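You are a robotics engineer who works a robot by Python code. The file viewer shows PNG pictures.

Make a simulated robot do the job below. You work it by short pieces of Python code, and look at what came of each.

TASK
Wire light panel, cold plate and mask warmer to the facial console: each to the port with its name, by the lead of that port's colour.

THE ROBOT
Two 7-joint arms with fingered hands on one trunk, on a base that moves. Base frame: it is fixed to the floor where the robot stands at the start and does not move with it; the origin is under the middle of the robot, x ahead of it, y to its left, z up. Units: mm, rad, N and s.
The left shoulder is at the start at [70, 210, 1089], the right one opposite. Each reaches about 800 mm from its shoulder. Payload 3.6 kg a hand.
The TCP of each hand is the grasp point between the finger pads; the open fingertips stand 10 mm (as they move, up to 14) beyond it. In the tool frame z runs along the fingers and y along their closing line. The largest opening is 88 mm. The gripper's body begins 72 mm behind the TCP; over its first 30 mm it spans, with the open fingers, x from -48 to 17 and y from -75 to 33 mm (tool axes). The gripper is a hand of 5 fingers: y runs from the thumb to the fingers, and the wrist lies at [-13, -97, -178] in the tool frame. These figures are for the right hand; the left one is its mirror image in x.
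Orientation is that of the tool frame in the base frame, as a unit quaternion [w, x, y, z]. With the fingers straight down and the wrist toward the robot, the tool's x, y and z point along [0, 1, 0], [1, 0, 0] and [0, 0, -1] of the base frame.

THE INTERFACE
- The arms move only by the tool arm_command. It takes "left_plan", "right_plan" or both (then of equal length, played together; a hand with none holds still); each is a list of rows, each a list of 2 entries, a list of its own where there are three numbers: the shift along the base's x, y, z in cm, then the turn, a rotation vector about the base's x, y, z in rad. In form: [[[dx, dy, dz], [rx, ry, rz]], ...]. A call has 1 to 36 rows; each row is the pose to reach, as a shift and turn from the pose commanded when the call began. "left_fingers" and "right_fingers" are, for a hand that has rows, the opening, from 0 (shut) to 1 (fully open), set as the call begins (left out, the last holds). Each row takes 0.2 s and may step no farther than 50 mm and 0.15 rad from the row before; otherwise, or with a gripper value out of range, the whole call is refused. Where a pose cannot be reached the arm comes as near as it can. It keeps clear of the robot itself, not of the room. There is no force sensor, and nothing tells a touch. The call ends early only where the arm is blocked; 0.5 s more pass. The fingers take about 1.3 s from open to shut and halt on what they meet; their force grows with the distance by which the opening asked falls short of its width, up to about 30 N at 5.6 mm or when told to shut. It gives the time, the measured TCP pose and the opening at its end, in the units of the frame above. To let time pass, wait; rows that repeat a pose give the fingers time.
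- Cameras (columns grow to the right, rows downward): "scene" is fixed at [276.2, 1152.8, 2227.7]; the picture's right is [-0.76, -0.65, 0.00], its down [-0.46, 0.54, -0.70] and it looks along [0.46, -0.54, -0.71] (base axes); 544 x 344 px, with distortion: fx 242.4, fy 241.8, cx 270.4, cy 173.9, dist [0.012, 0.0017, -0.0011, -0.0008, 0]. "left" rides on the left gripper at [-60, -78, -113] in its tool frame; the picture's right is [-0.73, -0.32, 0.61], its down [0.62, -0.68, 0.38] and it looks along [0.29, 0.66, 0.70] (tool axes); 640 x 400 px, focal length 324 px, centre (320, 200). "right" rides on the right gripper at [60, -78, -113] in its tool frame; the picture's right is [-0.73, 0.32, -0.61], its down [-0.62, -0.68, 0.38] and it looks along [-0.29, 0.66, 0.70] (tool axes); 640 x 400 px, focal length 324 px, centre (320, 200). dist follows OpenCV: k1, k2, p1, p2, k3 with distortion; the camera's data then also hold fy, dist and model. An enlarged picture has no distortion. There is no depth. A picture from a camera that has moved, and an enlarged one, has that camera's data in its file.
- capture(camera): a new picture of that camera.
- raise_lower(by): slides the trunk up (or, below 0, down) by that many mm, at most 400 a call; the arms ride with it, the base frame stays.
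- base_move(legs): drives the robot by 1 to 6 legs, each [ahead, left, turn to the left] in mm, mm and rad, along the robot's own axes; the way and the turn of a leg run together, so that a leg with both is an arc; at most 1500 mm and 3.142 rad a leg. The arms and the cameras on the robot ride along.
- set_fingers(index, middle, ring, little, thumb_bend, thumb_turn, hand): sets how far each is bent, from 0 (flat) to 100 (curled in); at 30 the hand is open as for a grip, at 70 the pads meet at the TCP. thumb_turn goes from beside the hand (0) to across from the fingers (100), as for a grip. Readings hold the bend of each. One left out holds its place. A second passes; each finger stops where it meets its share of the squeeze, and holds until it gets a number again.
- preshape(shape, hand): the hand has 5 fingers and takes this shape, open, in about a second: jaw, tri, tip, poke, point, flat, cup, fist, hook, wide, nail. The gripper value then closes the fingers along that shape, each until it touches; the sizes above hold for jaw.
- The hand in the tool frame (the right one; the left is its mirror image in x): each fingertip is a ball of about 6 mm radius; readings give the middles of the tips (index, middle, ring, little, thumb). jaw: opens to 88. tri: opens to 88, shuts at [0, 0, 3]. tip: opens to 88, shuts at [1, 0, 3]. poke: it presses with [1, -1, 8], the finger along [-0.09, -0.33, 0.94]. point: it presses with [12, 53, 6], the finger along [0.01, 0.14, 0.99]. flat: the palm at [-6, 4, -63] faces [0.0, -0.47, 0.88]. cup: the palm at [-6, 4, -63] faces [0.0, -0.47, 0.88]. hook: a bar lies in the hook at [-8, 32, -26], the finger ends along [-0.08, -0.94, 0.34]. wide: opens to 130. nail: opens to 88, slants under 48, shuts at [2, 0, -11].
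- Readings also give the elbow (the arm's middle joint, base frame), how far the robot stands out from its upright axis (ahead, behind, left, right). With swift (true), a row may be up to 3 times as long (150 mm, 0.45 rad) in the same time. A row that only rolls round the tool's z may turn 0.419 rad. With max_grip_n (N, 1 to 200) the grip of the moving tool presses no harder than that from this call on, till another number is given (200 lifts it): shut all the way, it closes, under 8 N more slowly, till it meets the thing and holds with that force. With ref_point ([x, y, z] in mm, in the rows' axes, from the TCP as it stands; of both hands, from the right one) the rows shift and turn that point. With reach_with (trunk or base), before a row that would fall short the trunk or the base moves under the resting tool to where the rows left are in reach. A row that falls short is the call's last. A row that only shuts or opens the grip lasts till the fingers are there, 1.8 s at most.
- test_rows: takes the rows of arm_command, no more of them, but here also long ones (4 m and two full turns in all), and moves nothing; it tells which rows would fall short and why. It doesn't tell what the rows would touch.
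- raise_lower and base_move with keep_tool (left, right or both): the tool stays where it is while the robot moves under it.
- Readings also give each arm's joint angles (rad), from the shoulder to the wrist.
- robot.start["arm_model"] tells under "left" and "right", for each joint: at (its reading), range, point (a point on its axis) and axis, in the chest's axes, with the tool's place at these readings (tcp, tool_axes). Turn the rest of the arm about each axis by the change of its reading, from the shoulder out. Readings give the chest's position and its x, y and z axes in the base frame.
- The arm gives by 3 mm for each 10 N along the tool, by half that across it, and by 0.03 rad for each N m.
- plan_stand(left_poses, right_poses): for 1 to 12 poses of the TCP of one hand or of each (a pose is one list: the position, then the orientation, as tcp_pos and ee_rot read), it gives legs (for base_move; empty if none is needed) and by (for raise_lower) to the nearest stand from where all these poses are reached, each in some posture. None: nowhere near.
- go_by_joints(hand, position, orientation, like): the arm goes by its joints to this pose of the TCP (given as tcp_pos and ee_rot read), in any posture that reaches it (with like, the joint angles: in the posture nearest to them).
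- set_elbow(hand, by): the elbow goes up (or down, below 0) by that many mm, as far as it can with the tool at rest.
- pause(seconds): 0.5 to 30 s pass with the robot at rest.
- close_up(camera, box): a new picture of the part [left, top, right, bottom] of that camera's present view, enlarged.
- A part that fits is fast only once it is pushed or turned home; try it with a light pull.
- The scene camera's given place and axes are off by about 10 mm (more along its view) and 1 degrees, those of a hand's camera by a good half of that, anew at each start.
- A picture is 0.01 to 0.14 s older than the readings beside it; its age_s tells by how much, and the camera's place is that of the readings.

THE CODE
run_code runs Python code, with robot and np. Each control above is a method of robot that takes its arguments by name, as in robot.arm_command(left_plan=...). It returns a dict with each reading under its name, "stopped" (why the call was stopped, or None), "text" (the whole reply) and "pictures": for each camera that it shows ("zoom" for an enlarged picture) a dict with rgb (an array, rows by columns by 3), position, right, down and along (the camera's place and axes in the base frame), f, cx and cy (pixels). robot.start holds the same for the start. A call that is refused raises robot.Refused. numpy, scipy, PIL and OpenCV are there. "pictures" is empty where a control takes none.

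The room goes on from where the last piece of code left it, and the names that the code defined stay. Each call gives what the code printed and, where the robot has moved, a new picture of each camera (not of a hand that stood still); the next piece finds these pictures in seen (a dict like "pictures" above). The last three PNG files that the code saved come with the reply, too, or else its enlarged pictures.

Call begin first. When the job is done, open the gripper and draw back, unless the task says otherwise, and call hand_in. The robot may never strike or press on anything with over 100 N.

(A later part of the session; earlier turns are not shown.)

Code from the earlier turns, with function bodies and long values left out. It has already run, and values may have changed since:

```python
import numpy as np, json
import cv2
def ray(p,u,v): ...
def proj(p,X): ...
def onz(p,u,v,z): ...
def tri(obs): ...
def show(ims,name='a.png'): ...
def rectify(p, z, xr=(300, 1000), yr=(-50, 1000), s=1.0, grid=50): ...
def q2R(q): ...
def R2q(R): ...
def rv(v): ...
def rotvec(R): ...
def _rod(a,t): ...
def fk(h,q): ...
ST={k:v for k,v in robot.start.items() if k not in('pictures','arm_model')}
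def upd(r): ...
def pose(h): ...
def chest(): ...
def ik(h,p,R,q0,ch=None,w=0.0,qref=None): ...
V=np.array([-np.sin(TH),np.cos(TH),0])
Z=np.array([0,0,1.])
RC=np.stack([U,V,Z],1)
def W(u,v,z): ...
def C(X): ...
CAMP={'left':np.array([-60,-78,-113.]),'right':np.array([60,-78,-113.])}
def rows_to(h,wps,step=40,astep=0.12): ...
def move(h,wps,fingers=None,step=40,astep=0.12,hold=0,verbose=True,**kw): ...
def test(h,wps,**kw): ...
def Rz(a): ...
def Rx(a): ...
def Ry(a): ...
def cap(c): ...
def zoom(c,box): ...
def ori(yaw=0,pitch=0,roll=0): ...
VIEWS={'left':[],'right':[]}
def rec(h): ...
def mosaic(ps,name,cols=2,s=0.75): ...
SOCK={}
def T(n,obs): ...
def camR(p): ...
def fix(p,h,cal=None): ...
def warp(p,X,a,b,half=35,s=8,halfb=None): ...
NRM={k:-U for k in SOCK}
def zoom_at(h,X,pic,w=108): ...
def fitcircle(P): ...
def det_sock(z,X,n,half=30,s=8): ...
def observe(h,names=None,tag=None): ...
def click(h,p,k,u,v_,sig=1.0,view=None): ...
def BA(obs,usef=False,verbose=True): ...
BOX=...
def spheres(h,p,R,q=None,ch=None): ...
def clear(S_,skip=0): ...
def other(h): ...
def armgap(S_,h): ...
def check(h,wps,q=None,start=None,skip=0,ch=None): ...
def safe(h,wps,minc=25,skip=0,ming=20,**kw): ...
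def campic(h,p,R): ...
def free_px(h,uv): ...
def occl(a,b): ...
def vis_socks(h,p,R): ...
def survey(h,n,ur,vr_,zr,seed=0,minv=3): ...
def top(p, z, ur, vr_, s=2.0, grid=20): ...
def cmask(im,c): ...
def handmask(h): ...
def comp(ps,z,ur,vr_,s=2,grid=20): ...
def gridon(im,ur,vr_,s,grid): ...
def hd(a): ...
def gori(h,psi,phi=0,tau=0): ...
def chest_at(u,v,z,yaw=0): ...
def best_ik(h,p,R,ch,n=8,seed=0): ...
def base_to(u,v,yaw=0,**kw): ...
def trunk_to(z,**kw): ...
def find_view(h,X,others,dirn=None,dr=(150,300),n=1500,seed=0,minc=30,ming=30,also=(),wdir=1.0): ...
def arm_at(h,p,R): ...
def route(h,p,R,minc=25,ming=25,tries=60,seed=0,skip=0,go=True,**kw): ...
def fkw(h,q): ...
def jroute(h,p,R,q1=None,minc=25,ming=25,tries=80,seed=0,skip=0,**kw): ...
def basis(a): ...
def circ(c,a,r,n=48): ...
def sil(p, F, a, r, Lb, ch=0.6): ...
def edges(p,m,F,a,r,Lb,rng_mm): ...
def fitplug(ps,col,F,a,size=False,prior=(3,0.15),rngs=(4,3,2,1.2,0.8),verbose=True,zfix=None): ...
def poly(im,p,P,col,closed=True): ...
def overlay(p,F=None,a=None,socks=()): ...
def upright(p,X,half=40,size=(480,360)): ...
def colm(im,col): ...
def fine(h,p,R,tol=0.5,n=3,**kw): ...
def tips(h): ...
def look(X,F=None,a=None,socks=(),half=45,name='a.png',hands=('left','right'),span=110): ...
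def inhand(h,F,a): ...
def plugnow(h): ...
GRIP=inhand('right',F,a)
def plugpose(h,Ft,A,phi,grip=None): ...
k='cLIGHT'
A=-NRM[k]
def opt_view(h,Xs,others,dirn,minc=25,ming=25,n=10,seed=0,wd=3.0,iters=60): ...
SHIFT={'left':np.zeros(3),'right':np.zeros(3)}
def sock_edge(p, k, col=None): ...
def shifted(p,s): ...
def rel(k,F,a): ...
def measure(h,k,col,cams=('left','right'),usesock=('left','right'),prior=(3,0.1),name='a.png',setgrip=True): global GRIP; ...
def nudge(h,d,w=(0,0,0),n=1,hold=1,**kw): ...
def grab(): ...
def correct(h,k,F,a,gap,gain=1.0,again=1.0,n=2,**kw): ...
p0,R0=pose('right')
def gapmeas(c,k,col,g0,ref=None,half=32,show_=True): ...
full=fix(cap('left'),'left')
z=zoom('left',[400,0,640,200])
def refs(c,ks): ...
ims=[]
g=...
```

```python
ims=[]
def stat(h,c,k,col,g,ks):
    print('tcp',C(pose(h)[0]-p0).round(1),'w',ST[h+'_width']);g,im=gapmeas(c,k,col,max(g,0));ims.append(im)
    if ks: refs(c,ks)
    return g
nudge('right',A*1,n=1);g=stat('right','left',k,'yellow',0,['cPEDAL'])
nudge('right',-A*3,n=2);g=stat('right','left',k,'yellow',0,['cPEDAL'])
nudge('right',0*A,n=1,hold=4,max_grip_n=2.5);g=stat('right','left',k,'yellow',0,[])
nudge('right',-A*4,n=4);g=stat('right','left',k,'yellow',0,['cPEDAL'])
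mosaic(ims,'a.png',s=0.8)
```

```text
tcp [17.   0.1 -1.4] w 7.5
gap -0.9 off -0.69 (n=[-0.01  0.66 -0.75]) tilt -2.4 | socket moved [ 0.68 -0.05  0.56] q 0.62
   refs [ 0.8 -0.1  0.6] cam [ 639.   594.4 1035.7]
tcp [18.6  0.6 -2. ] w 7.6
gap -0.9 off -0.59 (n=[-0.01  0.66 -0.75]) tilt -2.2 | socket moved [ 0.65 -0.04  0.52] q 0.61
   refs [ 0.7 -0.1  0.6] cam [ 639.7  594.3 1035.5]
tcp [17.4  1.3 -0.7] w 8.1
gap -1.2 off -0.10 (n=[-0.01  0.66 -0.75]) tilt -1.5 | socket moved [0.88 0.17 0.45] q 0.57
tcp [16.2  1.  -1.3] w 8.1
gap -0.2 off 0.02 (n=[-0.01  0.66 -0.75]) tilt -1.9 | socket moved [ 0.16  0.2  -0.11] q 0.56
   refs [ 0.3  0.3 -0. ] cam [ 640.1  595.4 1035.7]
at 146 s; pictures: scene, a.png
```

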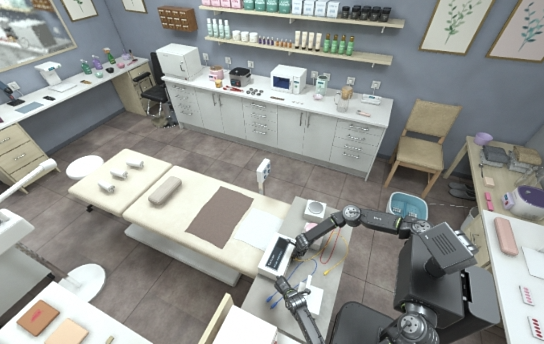

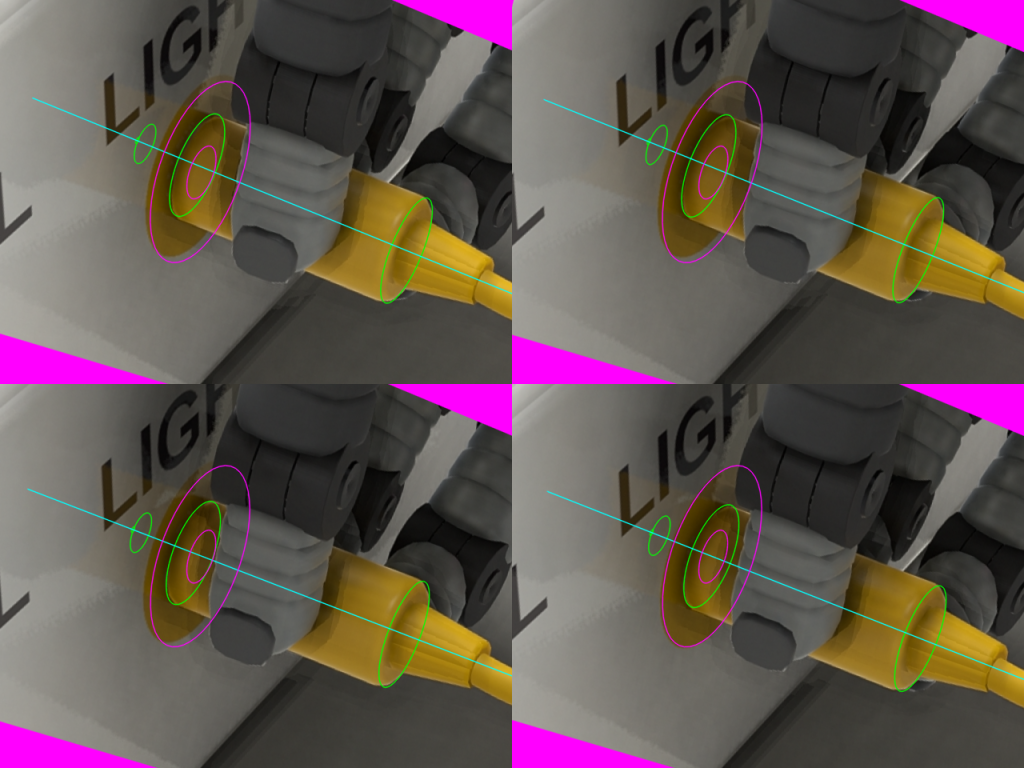

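```python
ims=[]
nudge('right',-A*4,n=4);g=stat('right','left',k,'yellow',0,['cPEDAL'])
nudge('right',0*A,n=1,hold=3,right_fingers=0.27);g=stat('right','left',k,'yellow',0,[])
print(ST['right_fingertips'])
mosaic(ims,'a.png',s=0.8)
```

```text
tcp [11.9 -0.4 -1. ] w 10.3
gap -0.2 off -0.10 (n=[-0.01  0.66 -0.75]) tilt -1.5 | socket moved [ 0.14  0.16 -0.08] q 0.62
   refs [ 0.3  0.2 -0. ] cam [ 640.   595.5 1035.7]
tcp [11.6  0.5 -0.3] w 21.4
gap -0.3 off -0.21 (n=[-0.01  0.66 -0.75]) tilt -1.6 | socket moved [ 0.16  0.12 -0.02] q 0.68
[[8.2, 17.8, 4.4], [-7.3, 17.4, 3.1], [-21.5, -5.8, -48.7], [-31.0, -6.8, -51.5], [-0.8, -19.5, 3.0]]
at 149 s; pictures: scene, right, a.png
```

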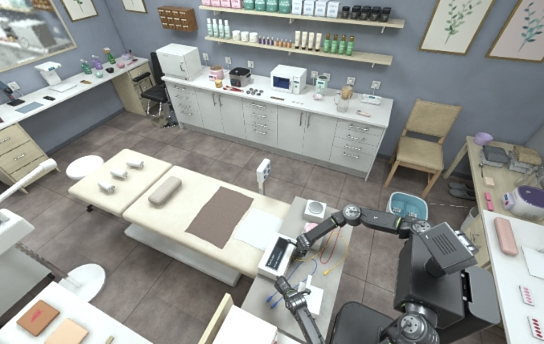

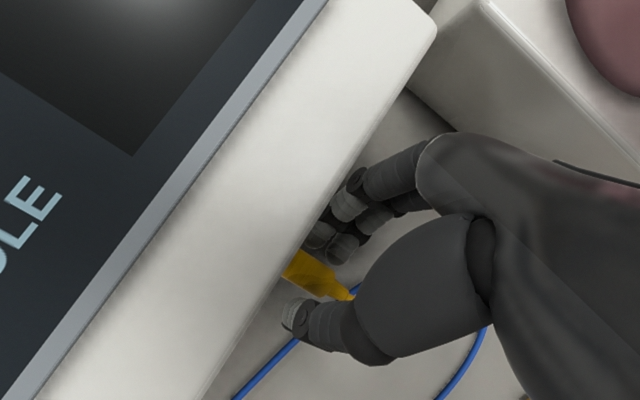

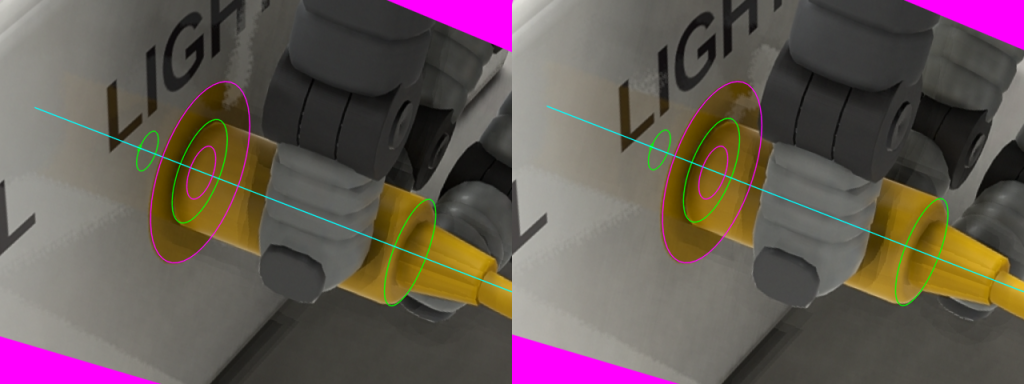

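```python
p,R=pose('right')
move('right',[(p-R[:,2]*35-A*5,R),(p-R[:,2]*35-A*25+Z*35,R)],step=15)
gapmeas('left',k,'yellow',0)
r=safe('right',[(W(640,330,920),gori('right',45,10,4)),(W(575,335,900),gori('right',84,0,4))],skip=0,minc=20,fingers=0.25,max_grip_n=12)
pr_=fix(rec('right'),'right')
show(top(pr_,807,(480,800),(180,520),2.2,20),'a.png')
```

```text
right at uvz [731.9 348.7 905.7] err [-0.6 -0.2  0.1] aerr 0.002 w 21.4 q [ 1.44  0.42 -1.87  1.4  -1.77  1.22 -0.45]
gap 1.4 off 0.28 (n=[-0.01  0.66 -0.75]) tilt -1.4 | socket moved [ 0.19  0.2  -0.09] q 0.72
right at uvz [575.2 334.8 900.7] err [ 0.2 -0.1  0.7] aerr 0.009 w 20.1 q [ 1.67  0.46 -2.4   2.24 -2.69  1.24 -0.79]
at 154 s; pictures: scene, right, a.png
```

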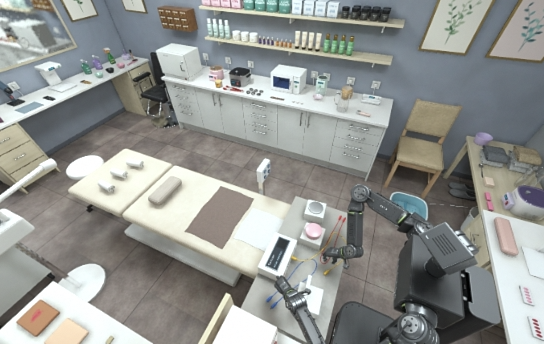

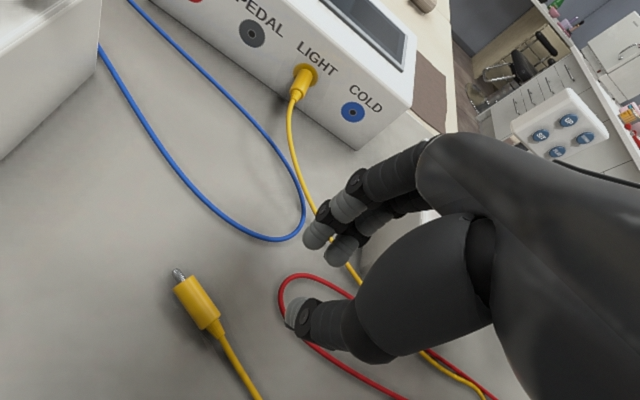

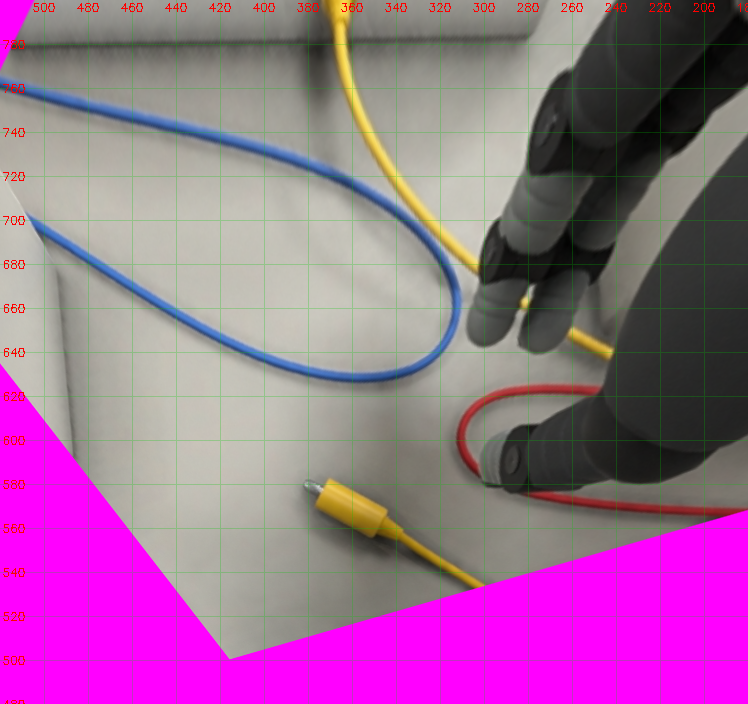

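```python
ims=[]
for c in ('left','right'):
    full=fix(cap(c),c);z=zoom_at(c,SOCK[k]-A*12,full,108 if c=='left' else 120);s,q=sock_edge(z,k);print(c,s,q);z=shifted(z,s)
    ims.append(overlay(upright(z,SOCK[k]-A*12,30,(640,480)),SOCK[k],A,[k]))
mosaic(ims,'a.png',s=1)
def fit_table(h,col,Fg,head,name='b.png'):
    full=fix(cap(h),h);D=np.linalg.norm(Fg-full['position']);z=zoom_at(h,Fg-hd(head)*12,full,int(np.clip(324*85/D,108,300)))
    F,a,_,_=fitplug([z],col,Fg,hd(head),zfix=807,rngs=(5,4,3,2,1.2,0.8),prior=(5,0.2));show(overlay(z,F,a),name);ca=C(a)
    return F,np.degrees(np.arctan2(ca[1],ca[0]))
F2,h2=fit_table('right','yellow',W(577,374,807),63)
```

```text
left [ 0.305 -1.13   1.321] 0.6944444444444444
right [-0.491 -0.116 -0.8  ] 0.5555555555555556
plug F [576.1 373.8 807. ] head 61.4 elev 0.0 r,L 7.0 30.0 n [68] med 0.06 inl 0.94
at 154 s; pictures: a.png, b.png
```

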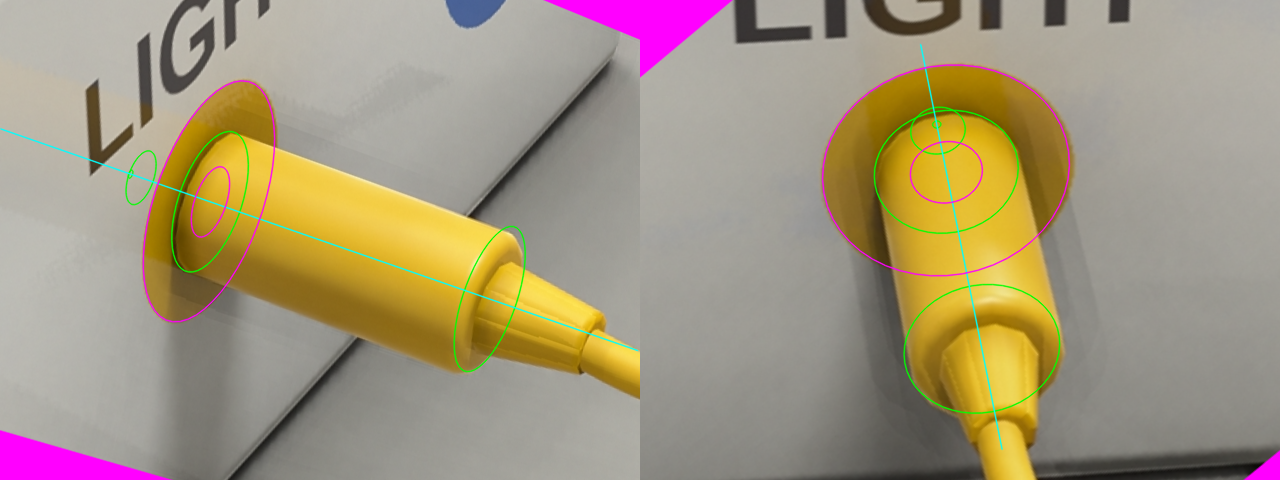

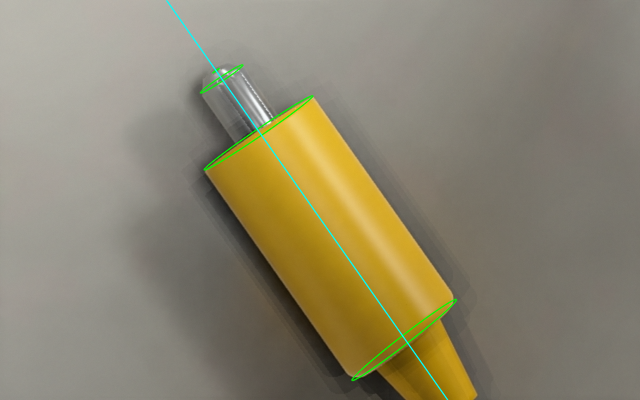

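```python
vv=[fix(p,'left') for p in VIEWS['left'][:5]]
T('panel top right front',[(vv[1],537,119),(vv[2],509,171),(vv[4],419,278)])
T('panel top left front',[(vv[0],418,99),(vv[1],415,222),(vv[2],399,299),(vv[3],548,242)])
T('panel bottom right front',[(vv[0],536,43),(vv[1],559,176),(vv[2],526,210),(vv[4],470,322)])
T('panel top left back',[(vv[1],408,211),(vv[2],386,286),(vv[3],523,220)])
T('pink top corner',[(vv[0],292,166),(vv[2],227,343)])
k2='dLIGHT';A2=-NRM[k2];G0=(np.array([19,-1,5.]),np.array([0.995,0,0.09]))
RG=gori('right',h2,0,4);PG=F2-hd(h2)*18;PG[2]=809.5
for phi in (25,33,45):
    pre=plugpose('right',SOCK[k2]-A2*60,A2,phi,G0);fin=plugpose('right',SOCK[k2],A2,phi,G0)
    wps=[(PG+Z*60,RG),(PG,RG),(PG+Z*40,RG),(W(500,440,860),gori('right',30,phi,4)),pre,fin]
    c=check('right',wps,skip=4);print(phi,c);test('right',wps)
```

```text
panel top right front [631.8 488.3 979.6] [1.4, 0.5, 1.0]
panel top left front [621.6 624.5 979. ] [1.7, 2.1, 0.8, 0.5]
panel bottom right front [631.2 489.  892.1] [1.2, 1.7, 1.1, 0.6]
panel top left back [640.4 625.2 975.7] [2.7, 2.6, 1.4]
pink top corner [728.5 827.6 985.9] [10.8, 10.8]
25 {'clear': (16.0, 'lpanel', 7), 'ikerr': np.float64(0.0), 'gap': 30, 'q': array([ 1.313, -0.168, -2.04 ,  1.49 , -1.864,  1.359,  0.173])}
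every row is in reach
33 {'clear': (14.2, 'lpanel', 7), 'ikerr': np.float64(0.0), 'gap': 34, 'q': array([ 1.21 , -0.029, -1.923,  1.586, -2.025,  1.338,  0.149])}
every row is in reach
45 {'clear': (7.0, 'lbase', 4), 'ikerr': np.float64(0.0), 'gap': 50, 'q': array([ 1.192,  0.105, -1.922,  1.69 , -2.103,  1.126,  0.155])}
every row is in reach
at 154 s; pictures: scene
```

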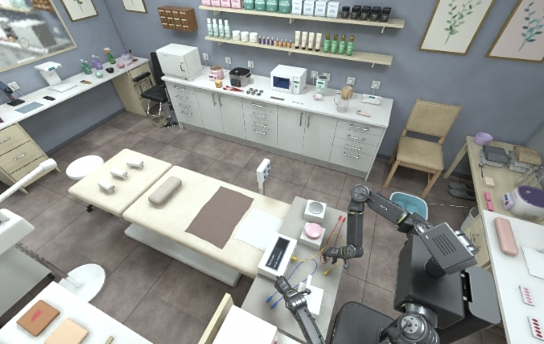

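```python
BOX['lpanel']=([621,486,800],[652,627,982])
k=k2;A=A2;PHI=30
pre=plugpose('right',SOCK[k]-A*60,A,PHI,G0);fin=plugpose('right',SOCK[k],A,PHI,G0)
vs=opt_view('left',[SOCK[k]-A*8,SOCK[k]-A*90],[arm_at('right',*pre),arm_at('right',*fin)],W(-0.45,1,0.15),n=12)
```

```text
0.35 tcp [416. 565. 830.] cam [471. 693. 885.] [ 0.42  1.2  -1.58  1.9   2.62 -0.4   1.1 ] (57.2, 'table', 0)
0.38 tcp [417. 572. 840.] cam [478. 700. 888.] [ 0.55  1.23 -1.68  1.93  2.57 -0.46  1.3 ] (60.3, 'table', 7)
0.67 tcp [414. 570. 843.] cam [466. 693. 911.] [ 0.16  1.27 -1.23  2.09  1.78 -0.38  2.08] (66.7, 'table', 0)
0.95 tcp [526. 675. 840.] cam [413. 719. 928.] [ 0.36  1.36 -1.33  1.89  0.71  0.27  0.49] (29.0, 'lbase', 0)
at 154 s; pictures: none, as the robot has not moved
```

```python
cab=np.array([[*(SOCK[k]-A*d-V*s),45] for d,s in [(110,0),(150,10),(180,50),(170,110)]])
vs=opt_view('left',[SOCK[k]-A*8,SOCK[k]-A*90],[arm_at('right',*pre),arm_at('right',*fin),cab],W(-0.4,1,0.2),n=14,seed=3,wd=4)
```

```text
0.37 tcp [415. 612. 815.] cam [475. 728. 888.] [ 0.07  1.22 -1.13  1.8   2.37 -0.58  1.03] (46.6, 'table', 4)
0.8 tcp [547. 677. 840.] cam [448. 749. 927.] [ 0.65  1.29 -1.53  1.7   0.04  0.49  1.12] (29.0, 'lbase', 0)
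0.89 tcp [543. 686. 842.] cam [473. 786. 929.] [ 0.26  1.1  -0.91  1.41 -0.49  0.96  1.67] (29.0, 'table', 1)
0.97 tcp [404. 608. 810.] cam [426. 718. 910.] [ 0.23  1.31 -1.51  1.99  0.57  0.09  2.78] (63.2, 'table', 0)
at 154 s; pictures: none, as the robot has not moved
```

```python
r=jroute('left',vs[0][1],vs[0][2],vs[0][4],minc=24,ming=20,tries=150)
if r:
    o=observe('left',['dLIGHT']);mosaic(o,'a.png',s=0.6)
```

```text
jroute 20 (31.0, 'table', 2) 110
left at uvz [413.6 612.7 814.7] err [-1.3  0.6 -0.4] aerr 0.006 w 26.5 q [ 0.02  1.21 -1.08  1.8   2.34 -0.58  1.06]
Traceback (most recent call last):
  File "code53", line 4, in <module>
    o=observe('left',['dLIGHT']);mosaic(o,'a.png',s=0.6)
                                 ~~~~~~^^^^^^^^^^^^^^^^^
  File "code13", line 6, in mosaic
    show(np.vstack([np.hstack(ims[i:i+cols]) for i in range(0,len(ims),cols)]),name)
         ~~~~~~~~~^^^^^^^^^^^^^^^^^^^^^^^^^^^^^^^^^^^^^^^^^^^^^^^^^^^^^^^^^^^^
ValueError: need at least one array to concatenate
at 160 s; pictures: scene, left
```

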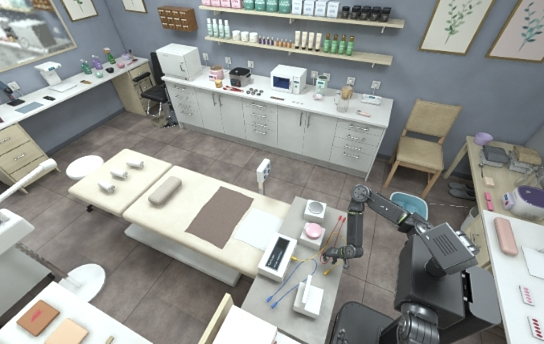

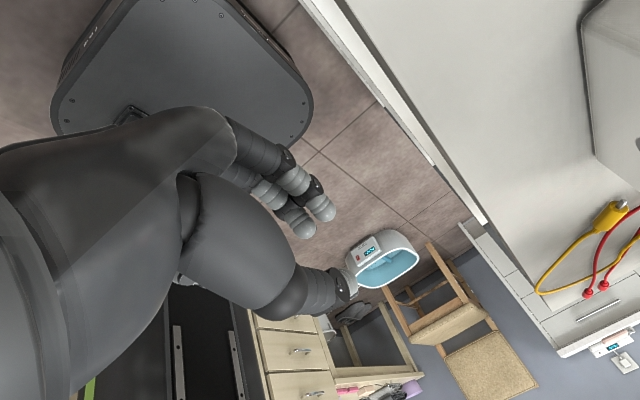

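```python
def aimpose(h,X,px,dc=(0,0,0),spin=0):
    p,R=pose(h);c=campic(h,p,R);cp=c['position']+np.array(dc);_,d0=ray(c,*px);d1=X-cp;d1/=np.linalg.norm(d1);ax=np.cross(d0,d1)
    R2=rv(d1*np.radians(spin))@rv(ax/np.linalg.norm(ax)*np.arccos(d0@d1))@R;return cp-R2@CAMP[h],R2
O=np.vstack([arm_at('right',*pre),arm_at('right',*fin),cab])
def gapto(S_,O): return round(float((np.linalg.norm(S_[:,None,:3]-O[None,:,:3],axis=2)-S_[:,None,3]-O[None,:,3]).min()),1)
for dc in [(0,0,0),(0,30,0),(-10,40,10)]:
  for spin in (-30,-15,0,15,30):
    p,R=aimpose('left',SOCK[k]-A*8,(560,170),W(*dc),spin);c=check('left',[(p,R)]);print(dc,spin,C(p).round(0),c['clear'],c['ikerr'],gapto(spheres('left',p,R),O),proj(campic('left',p,R),SOCK[k]-A*90).round(0))
```

```text
(0, 0, 0) -30 [427. 588. 873.] (54.2, 'table', 4) 0.0 0.0 [394. 201.]
(0, 0, 0) -15 [424. 593. 849.] (52.3, 'table', 4) 0.0 6.1 [405. 236.]
(0, 0, 0) 0 [428. 601. 825.] (39.7, 'table', 0) 0.0 18.0 [425. 268.]
(0, 0, 0) 15 [437. 610. 804.] (22.0, 'table', 2) 0.0 26.4 [455. 297.]
(0, 0, 0) 30 [452. 620. 787.] (-1.8, 'table', 2) 0.0 39.5 [494. 322.]
(0, 30, 0) -30 [420. 620. 878.] (55.2, 'table', 4) 0.0 32.0 [412. 198.]
(0, 30, 0) -15 [418. 624. 853.] (53.7, 'table', 4) 0.0 36.2 [423. 229.]
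(0, 30, 0) 0 [422. 631. 830.] (44.0, 'table', 4) 0.0 46.7 [441. 257.]
(0, 30, 0) 15 [432. 639. 808.] (25.3, 'table', 4) 0.0 55.7 [468. 282.]
(0, 30, 0) 30 [447. 648. 791.] (1.3, 'table', 2) 0.0 66.0 [502. 303.]
(-10, 40, 10) -30 [414. 629. 883.] (59.1, 'table', 4) 0.0 44.1 [419. 197.]
(-10, 40, 10) -15 [411. 634. 859.] (59.6, 'table', 4) 0.0 47.7 [429. 225.]
(-10, 40, 10) 0 [415. 642. 836.] (53.4, 'table', 2) 0.0 57.0 [447. 252.]
(-10, 40, 10) 15 [425. 650. 815.] (33.9, 'table', 2) 0.0 66.8 [472. 276.]
(-10, 40, 10) 30 [439. 660. 797.] (9.9, 'table', 2) 0.0 76.1 [505. 295.]
at 160 s; pictures: none, as the robot has not moved
```

```python
p,R=aimpose('left',SOCK[k]-A*8,(560,170),W(0,30,0),-8);safe('left',[(p,R)],hold=1)
full=fix(cap('left'),'left');z=zoom_at('left',SOCK[k],full,108);print(sock_edge(z,k));show(overlay(upright(z,SOCK[k],35),socks=[k]),'a.png')
safe('right',[(PG+Z*30,RG)],skip=2,minc=15,hold=1)
F2,h2=fit_table('right','yellow',F2,h2)
```

```text
left at uvz [420.5 626.9 842.2] err [1.5 0.  0.1] aerr 0.006 w 26.5 q [-0.08  1.22 -0.96  1.74  2.62 -0.76  0.9 ]
(array([0.783, 0.38 , 0.728]), 1.0)
right at uvz [567.1 358.4 841. ] err [-0.4  0.3  1.5] aerr 0.005 w 19.7 q [ 1.49  0.19 -2.4   2.   -2.5   1.42 -0.4 ]
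plug F [575.9 373.3 807. ] head 61.5 elev -0.0 r,L 7.0 30.0 n [56] med 0.02 inl 1.0
at 162 s; pictures: scene, right, left, a.png, b.png
```

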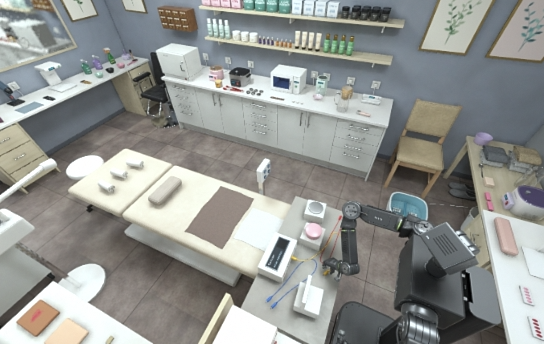

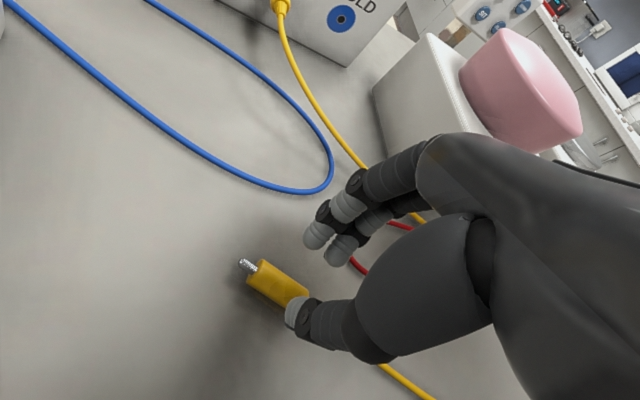

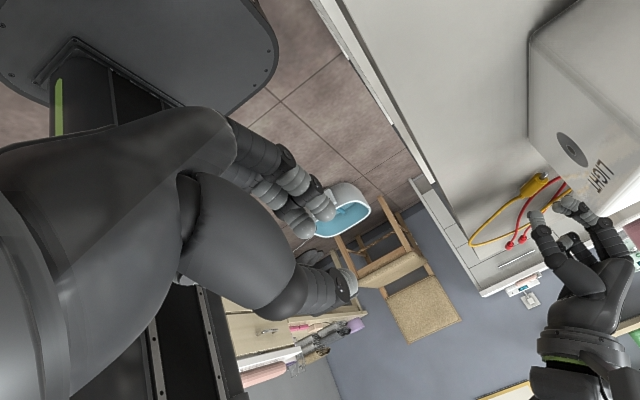

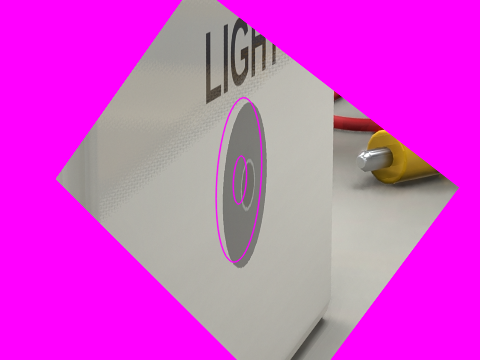

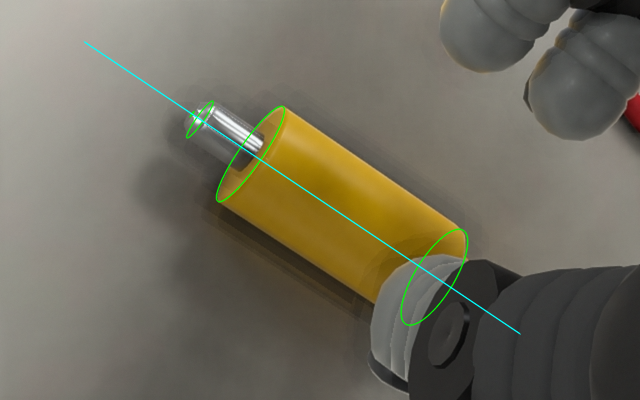

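```python
def pick(h,col,Fp,head,back=18,tau=4,lift=35,force=14,z=809.3):
    global GRIP
    RG=gori(h,head,0,tau);PG=Fp-hd(head)*back;PG[2]=z
    move(h,[(PG+Z*12,RG)],hold=1,verbose=False);move(h,[(PG,RG)],step=6,hold=1);print(tips(h)[[0,1,4]])
    nudge(h,[0,0,0],hold=5,**{h+'_fingers':0.0,'max_grip_n':force});print('w',ST[h+'_width'],np.array(ST[h+'_fingertips'])[[0,1,4]])
    nudge(h,Z*lift,n=max(2,int(lift/8)));print('w',ST[h+'_width'],np.array(ST[h+'_fingertips'])[[0,1,4]])
    s=1 if h=='right' else -1;GRIP=(np.array([s*back,-1,4.]),np.array([s*0.997,0,0.07]))
pick('right','yellow',F2,h2)
F,a=plugnow('right');o=look(F,half=40)
F,a,_,_=fitplug([o['left'],o['right']],'yellow',F,a,prior=(3,0.05));GRIP=inhand('right',F,a)
mosaic([overlay(upright(o[h],F,40,(640,480)),F,a) for h in('left','right')],'a.png',s=1)
```

```text
right at uvz [567.6 356.8 810.3] err [ 0.5 -0.6  1. ] aerr 0.01 w 19.7 q [ 1.42  0.18 -2.42  1.92 -2.54  1.37 -0.41]
[[586.4 356.1 807. ]
 [579.  342.5 807.3]
 [551.8 365.6 807.6]]
w 6.9 [[  8.7  10.8   4.3]
 [ -8.2  11.    2.9]
 [ -1.3 -10.1   2.3]]
w 6.9 [[  8.7  10.8   4.3]
 [ -8.2  11.    2.9]
 [ -1.3 -10.1   2.3]]
plug F [575.1 370.7 837.8] head 70.1 elev 7.9 r,L 7.0 30.0 n [23, 42] med 0.1 inl 0.83
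in hand F [15.  -0.1  8.2] a [ 0.987 -0.147 -0.072]
at 167 s; pictures: scene, right, a.png
```

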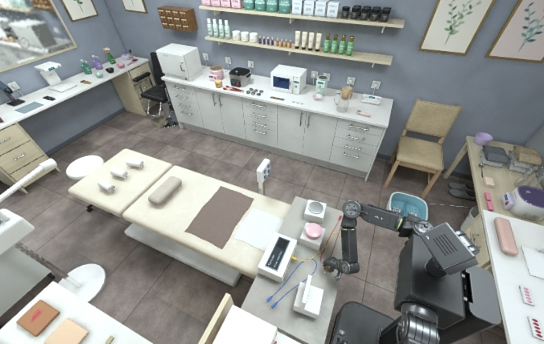

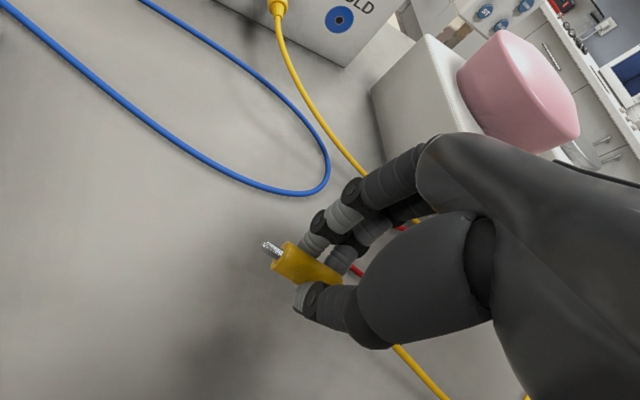

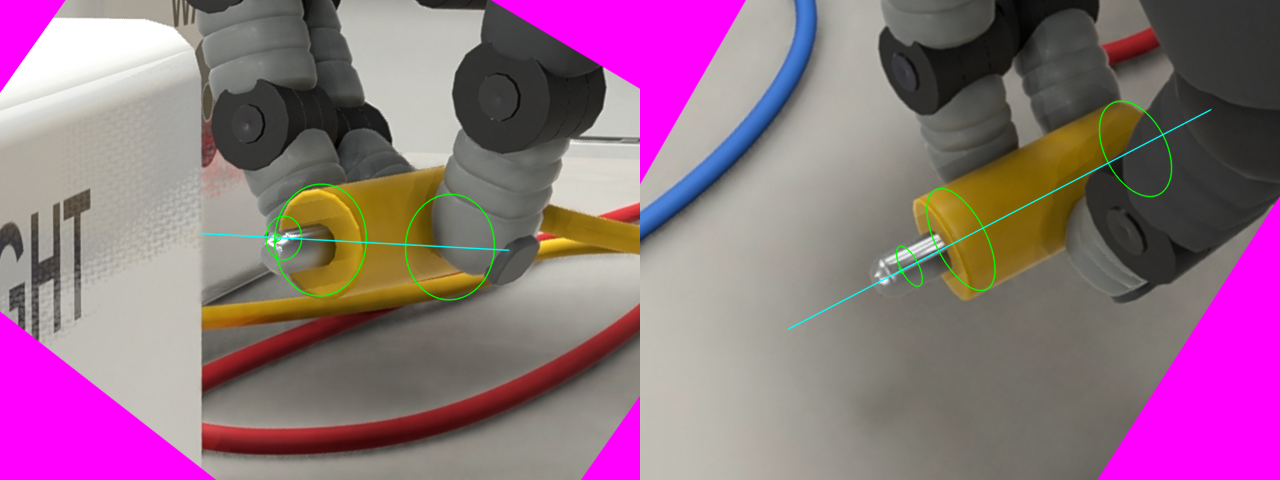

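```python
GRIP=(np.array([18.5,-1,5.]),np.array([0.997,0,0.07]))
pre=plugpose('right',SOCK[k]-A*55,A,PHI)
wps=[(W(520,400,860),gori('right',45,15,4)),(W(485,470,855),gori('right',20,PHI,4)),pre]
r=safe('right',wps,skip=0,minc=20,step=20,astep=0.08,hold=1,max_grip_n=17)
SHIFT={'left':np.zeros(3),'right':np.zeros(3)}
if r: F,a,ps=measure('right',k,'yellow',prior=(3,0.05))
```

```text
right at uvz [474.2 539.8 843.2] err [-1.9 -1.1  1. ] aerr 0.006 w 6.9 q [ 1.22 -0.07 -1.99  1.72 -2.02  1.39  0.32]
left socket shift [1.83 0.56 0.59] q 1.0
right socket shift [-0.88  0.28 -0.14] q 1.0
plug F [493.9 545.3 839.8] head 6.9 elev 1.2 r,L 7.0 30.0 n [57, 47] med 0.1 inl 0.69
gap 55.8 face lat 0.71 up 0.28 | tip lat 1.01 up 0.47 | yaw 1.9 elev 1.2
in hand F [19.8 -1.5  6.2] a [ 0.997 -0.033  0.069]
at 172 s; pictures: scene, right, a.png
```

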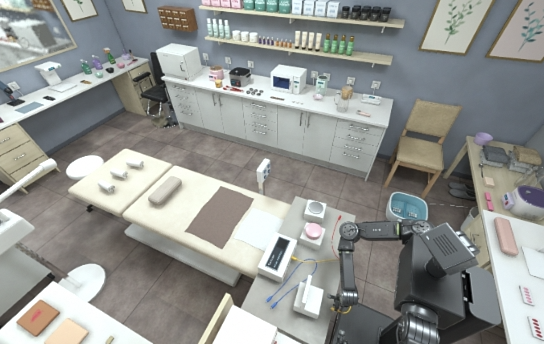

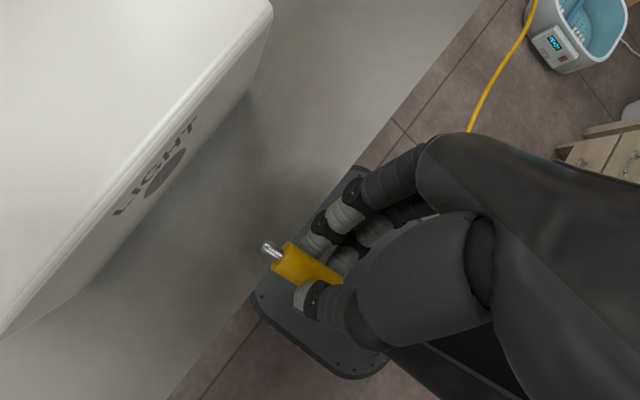

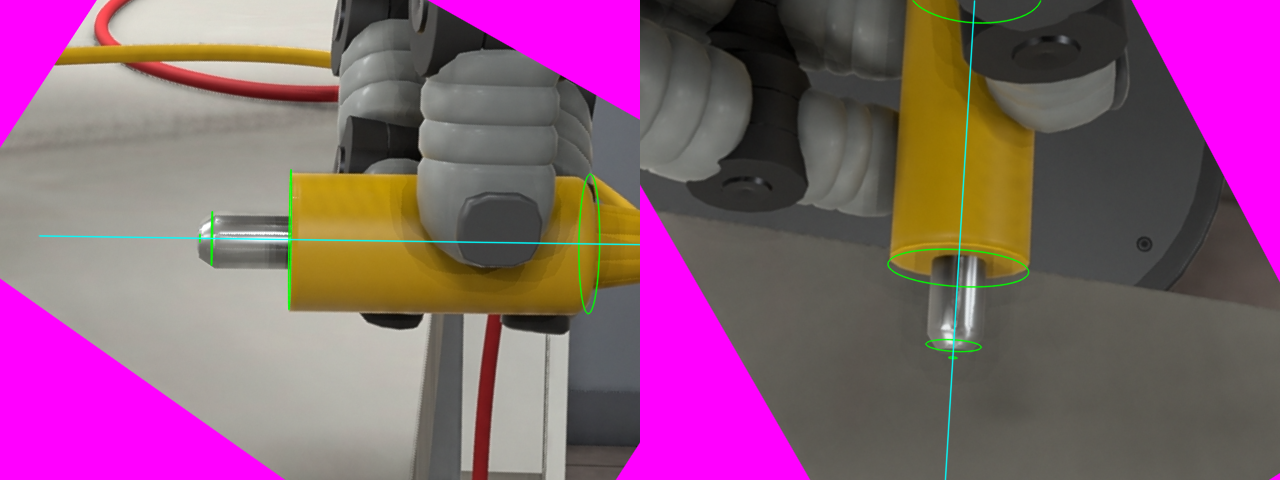

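```python
zs2=zoom('scene',[290,200,390,330]);show(zs2['rgb'],'a.png')
full=fix(cap('left'),'left');show(upright(full,W(480,300,780),220,(900,640))['rgb'],'b.png')
z=fix(zoom('left',[400,120,640,330]),'left');show(upright(z,W(480,300,780),150,(900,640))['rgb'],'c.png')
```

```text
at 177 s; pictures: a.png, b.png, c.png
```

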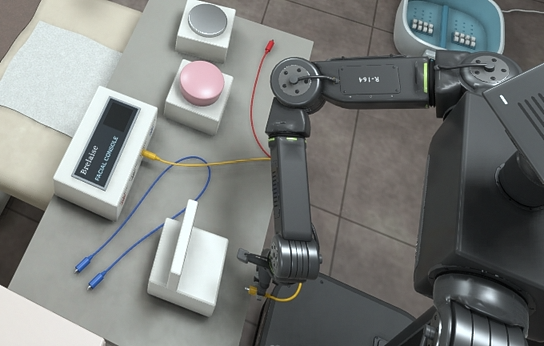

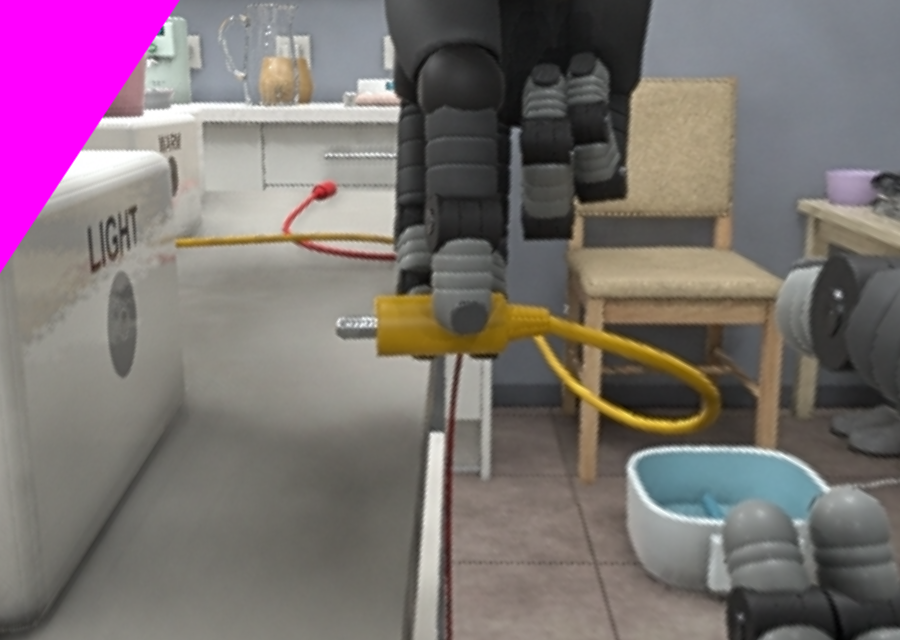

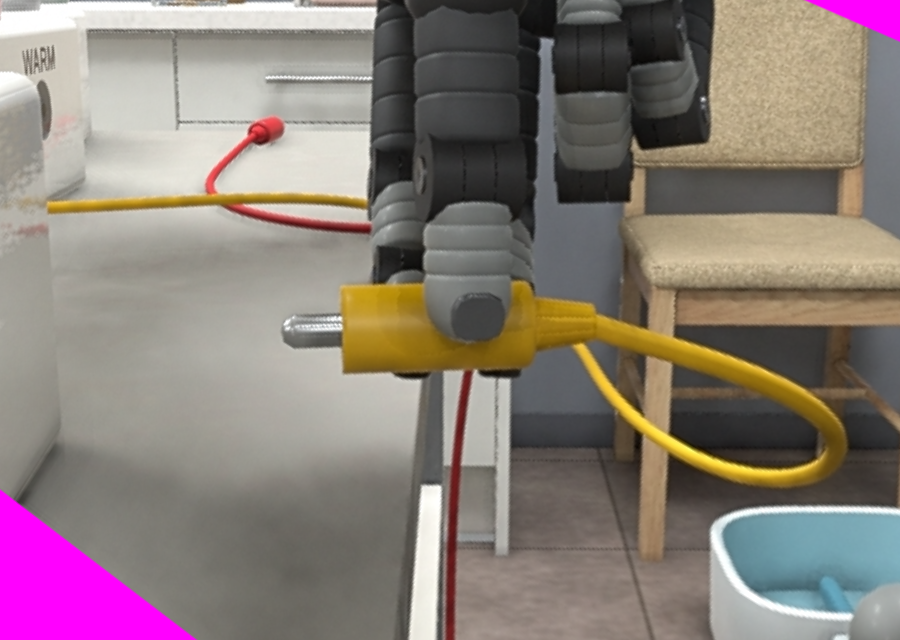

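```python
def redpos():
    z=zoom('scene',[290,200,390,330]);m=cmask(z['rgb'],'red');m[:,:230]=0;m[60:]=0;ys,xs=np.nonzero(m>0.5);return z,np.array([xs.mean(),ys.mean()])
m=cmask(zs2['rgb'],'red');m[:,:230]=0;m[60:]=0;ys,xs=np.nonzero(m>0.5);print(xs.mean(),ys.mean())
z,c=redpos();print(c,C(onz(z,*c,807)))
zl0=zoom('left',[440,190,550,260])
r=upd(robot.pause(seconds=1));z,c=redpos();print(c,ST['time_s'])
zl1=zoom('left',[440,190,550,260])
mosaic([zl0,zl1],'a.png',s=1);show(cap('left')['rgb'],'b.png')
```

```text
268.92727272727274 46.29090909090909
[268.857  46.393] [554.927 -59.1   807.   ]
[268.857  46.393] 182.5
at 184 s; pictures: scene, a.png, b.png
```

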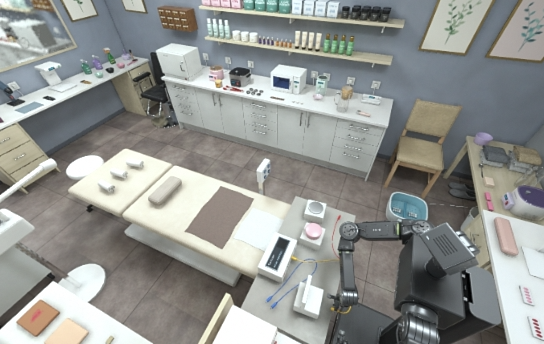

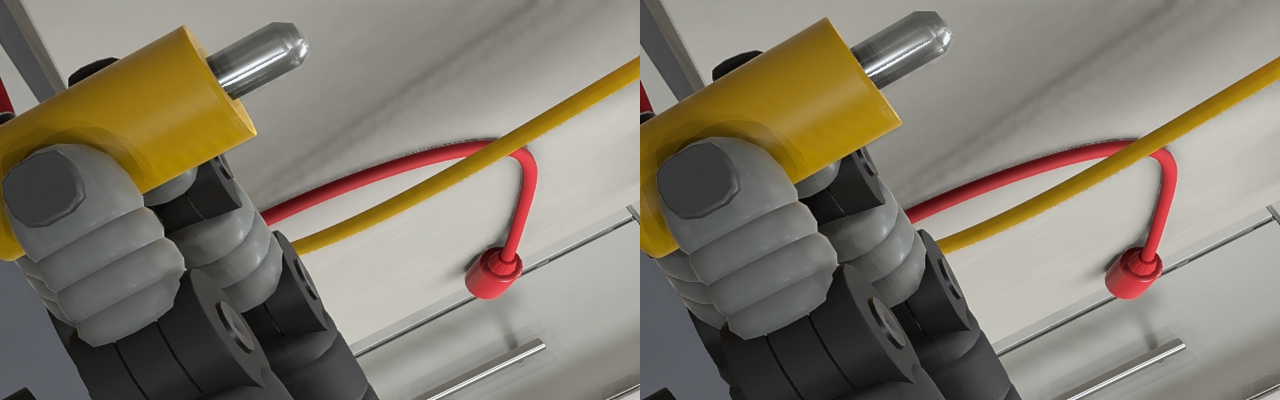

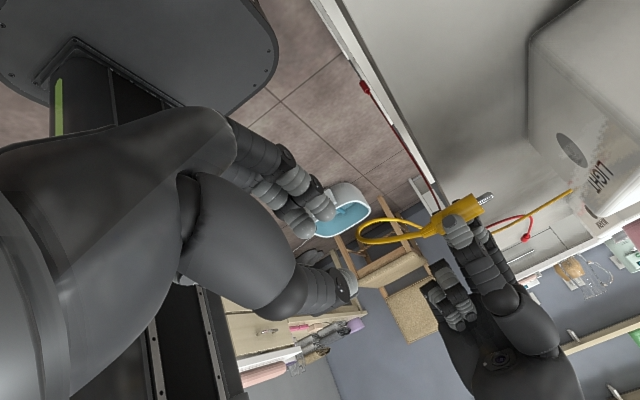

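```python
F,a,ps=measure('right',k,'yellow',prior=(3,0.06))
correct('right',k,F,a,16,again=0.9)
F,a,ps=measure('right',k,'yellow',usesock=('left',),prior=(3,0.06))
print(ST['time_s'],np.array(ST['right_fingertips'])[[0,1,4]])
```

```text
left socket shift [1.74 0.53 0.59] q 1.0
right socket shift [-0.85  0.25 -0.13] q 1.0
plug F [493.3 545.4 838.7] head 7.2 elev 0.7 r,L 7.0 30.0 n [57, 48] med 0.07 inl 0.86
gap 56.4 face lat 0.82 up -0.82 | tip lat 1.16 up -0.71 | yaw 2.2 elev 0.7
in hand F [18.6 -1.1  6.9] a [ 0.996 -0.042  0.083]
left socket shift [1.82 0.56 0.58] q 1.0
plug F [534.2 548.2 839.7] head 6.4 elev -0.7 r,L 7.0 30.0 n [54, 42] med 0.1 inl 0.8
gap 15.4 face lat 0.09 up 0.17 | tip lat 0.31 up 0.06 | yaw 1.4 elev -0.7
in hand F [17.5 -0.6  6.1] a [ 0.994 -0.048  0.102]
192.1 [[  7.5   8.7   3.4]
 [ -8.8  11.3   2.5]
 [ -1.3 -10.4   2.4]]
at 192 s; pictures: scene, right, a.png
```

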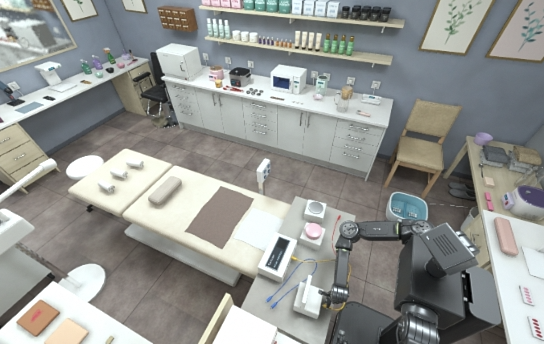

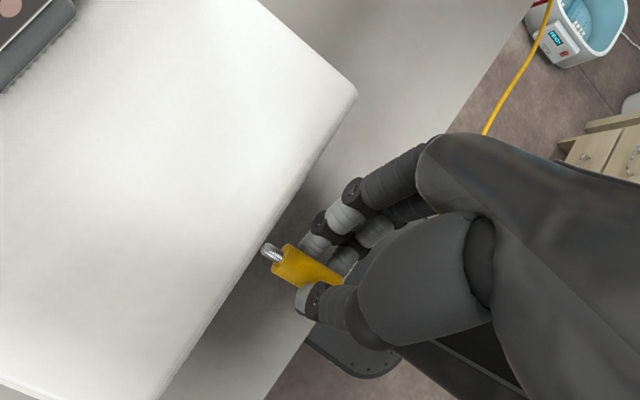

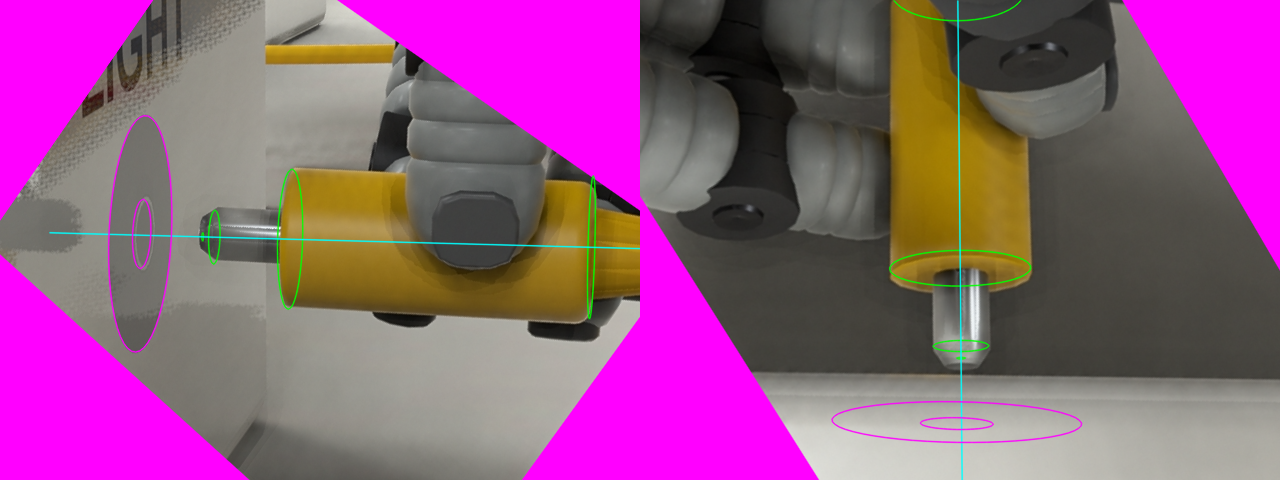

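```python
def gapmeas2(c,k,col,g0,half=32):
    A=-NRM[k];full=fix(cap(c),c);X=SOCK[k]-A*12;D=np.linalg.norm(X-full['position']);z=shifted(zoom_at(c,X,full,int(np.clip(324*85/D,108,300))),SHIFT[c])
    s,q=sock_edge(z,k);d=SOCK[k]-z['position'];d/=np.linalg.norm(d);n=np.cross(A,d);n/=np.linalg.norm(n)
    ts=np.linalg.lstsq(np.stack([A,-d,n],1),-s,rcond=None)[0]
    F,a,_,_=fitplug([z],col,SOCK[k]-A*g0,A,prior=(1.5,0.04),verbose=False)
    d=F-z['position'];d/=np.linalg.norm(d);t=np.linalg.lstsq(np.stack([-A,-d,n],1),F-SOCK[k],rcond=None)[0]
    print(f"gap {t[0]+ts[0]:.1f} (raw {t[0]:.1f}) off {t[2]-ts[2]:.2f} tilt {np.degrees(a@n):.1f} | socket moved along {ts[0]:.1f} across {ts[2]:.1f} q {q:.2f}")
    return t[0],ts[0],overlay(upright(z,SOCK[k]-A*8,half,(640,480)),F,a,[k])
def pushin(h,c,k,col,gap,steps):
    A=-NRM[k];ims=[];g=gap
    for st in steps:
        nudge(h,A*st,n=max(2,int(st/2.5)));print('step',st,'tcp',round(float((pose(h)[0]-p0)@A),1),end=' ')
        g,sm,im=gapmeas2(c,k,col,max(g-st*0.8,0));ims.append(im)
        if g+sm<0.8 or sm>2.2: break
    mosaic(ims,'a.png',s=0.8);return g,sm
p0,R0=pose('right')
pushin('right','left',k,'yellow',15.4,[10,4,3,2,2])
```

```text
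step 10 tcp 8.4 gap 7.8 (raw 7.7) off -0.07 tilt 0.1 | socket moved along 0.0 across -0.0 q 0.93
step 4 tcp 12.0 gap 5.7 (raw 5.7) off -0.15 tilt -0.3 | socket moved along 0.0 across 0.0 q 0.90
step 3 tcp 13.8 gap 4.8 (raw 4.8) off -0.17 tilt -0.7 | socket moved along 0.0 across 1.0 q 0.85
step 2 tcp 14.1 gap 4.0 (raw 3.9) off -0.28 tilt -0.1 | socket moved along 0.1 across 1.1 q 0.82
step 2 tcp 16.6 gap 0.1 (raw 0.1) off -0.17 tilt -1.8 | socket moved along 0.0 across 1.0 q 0.46
at 197 s; pictures: scene, right, a.png
```

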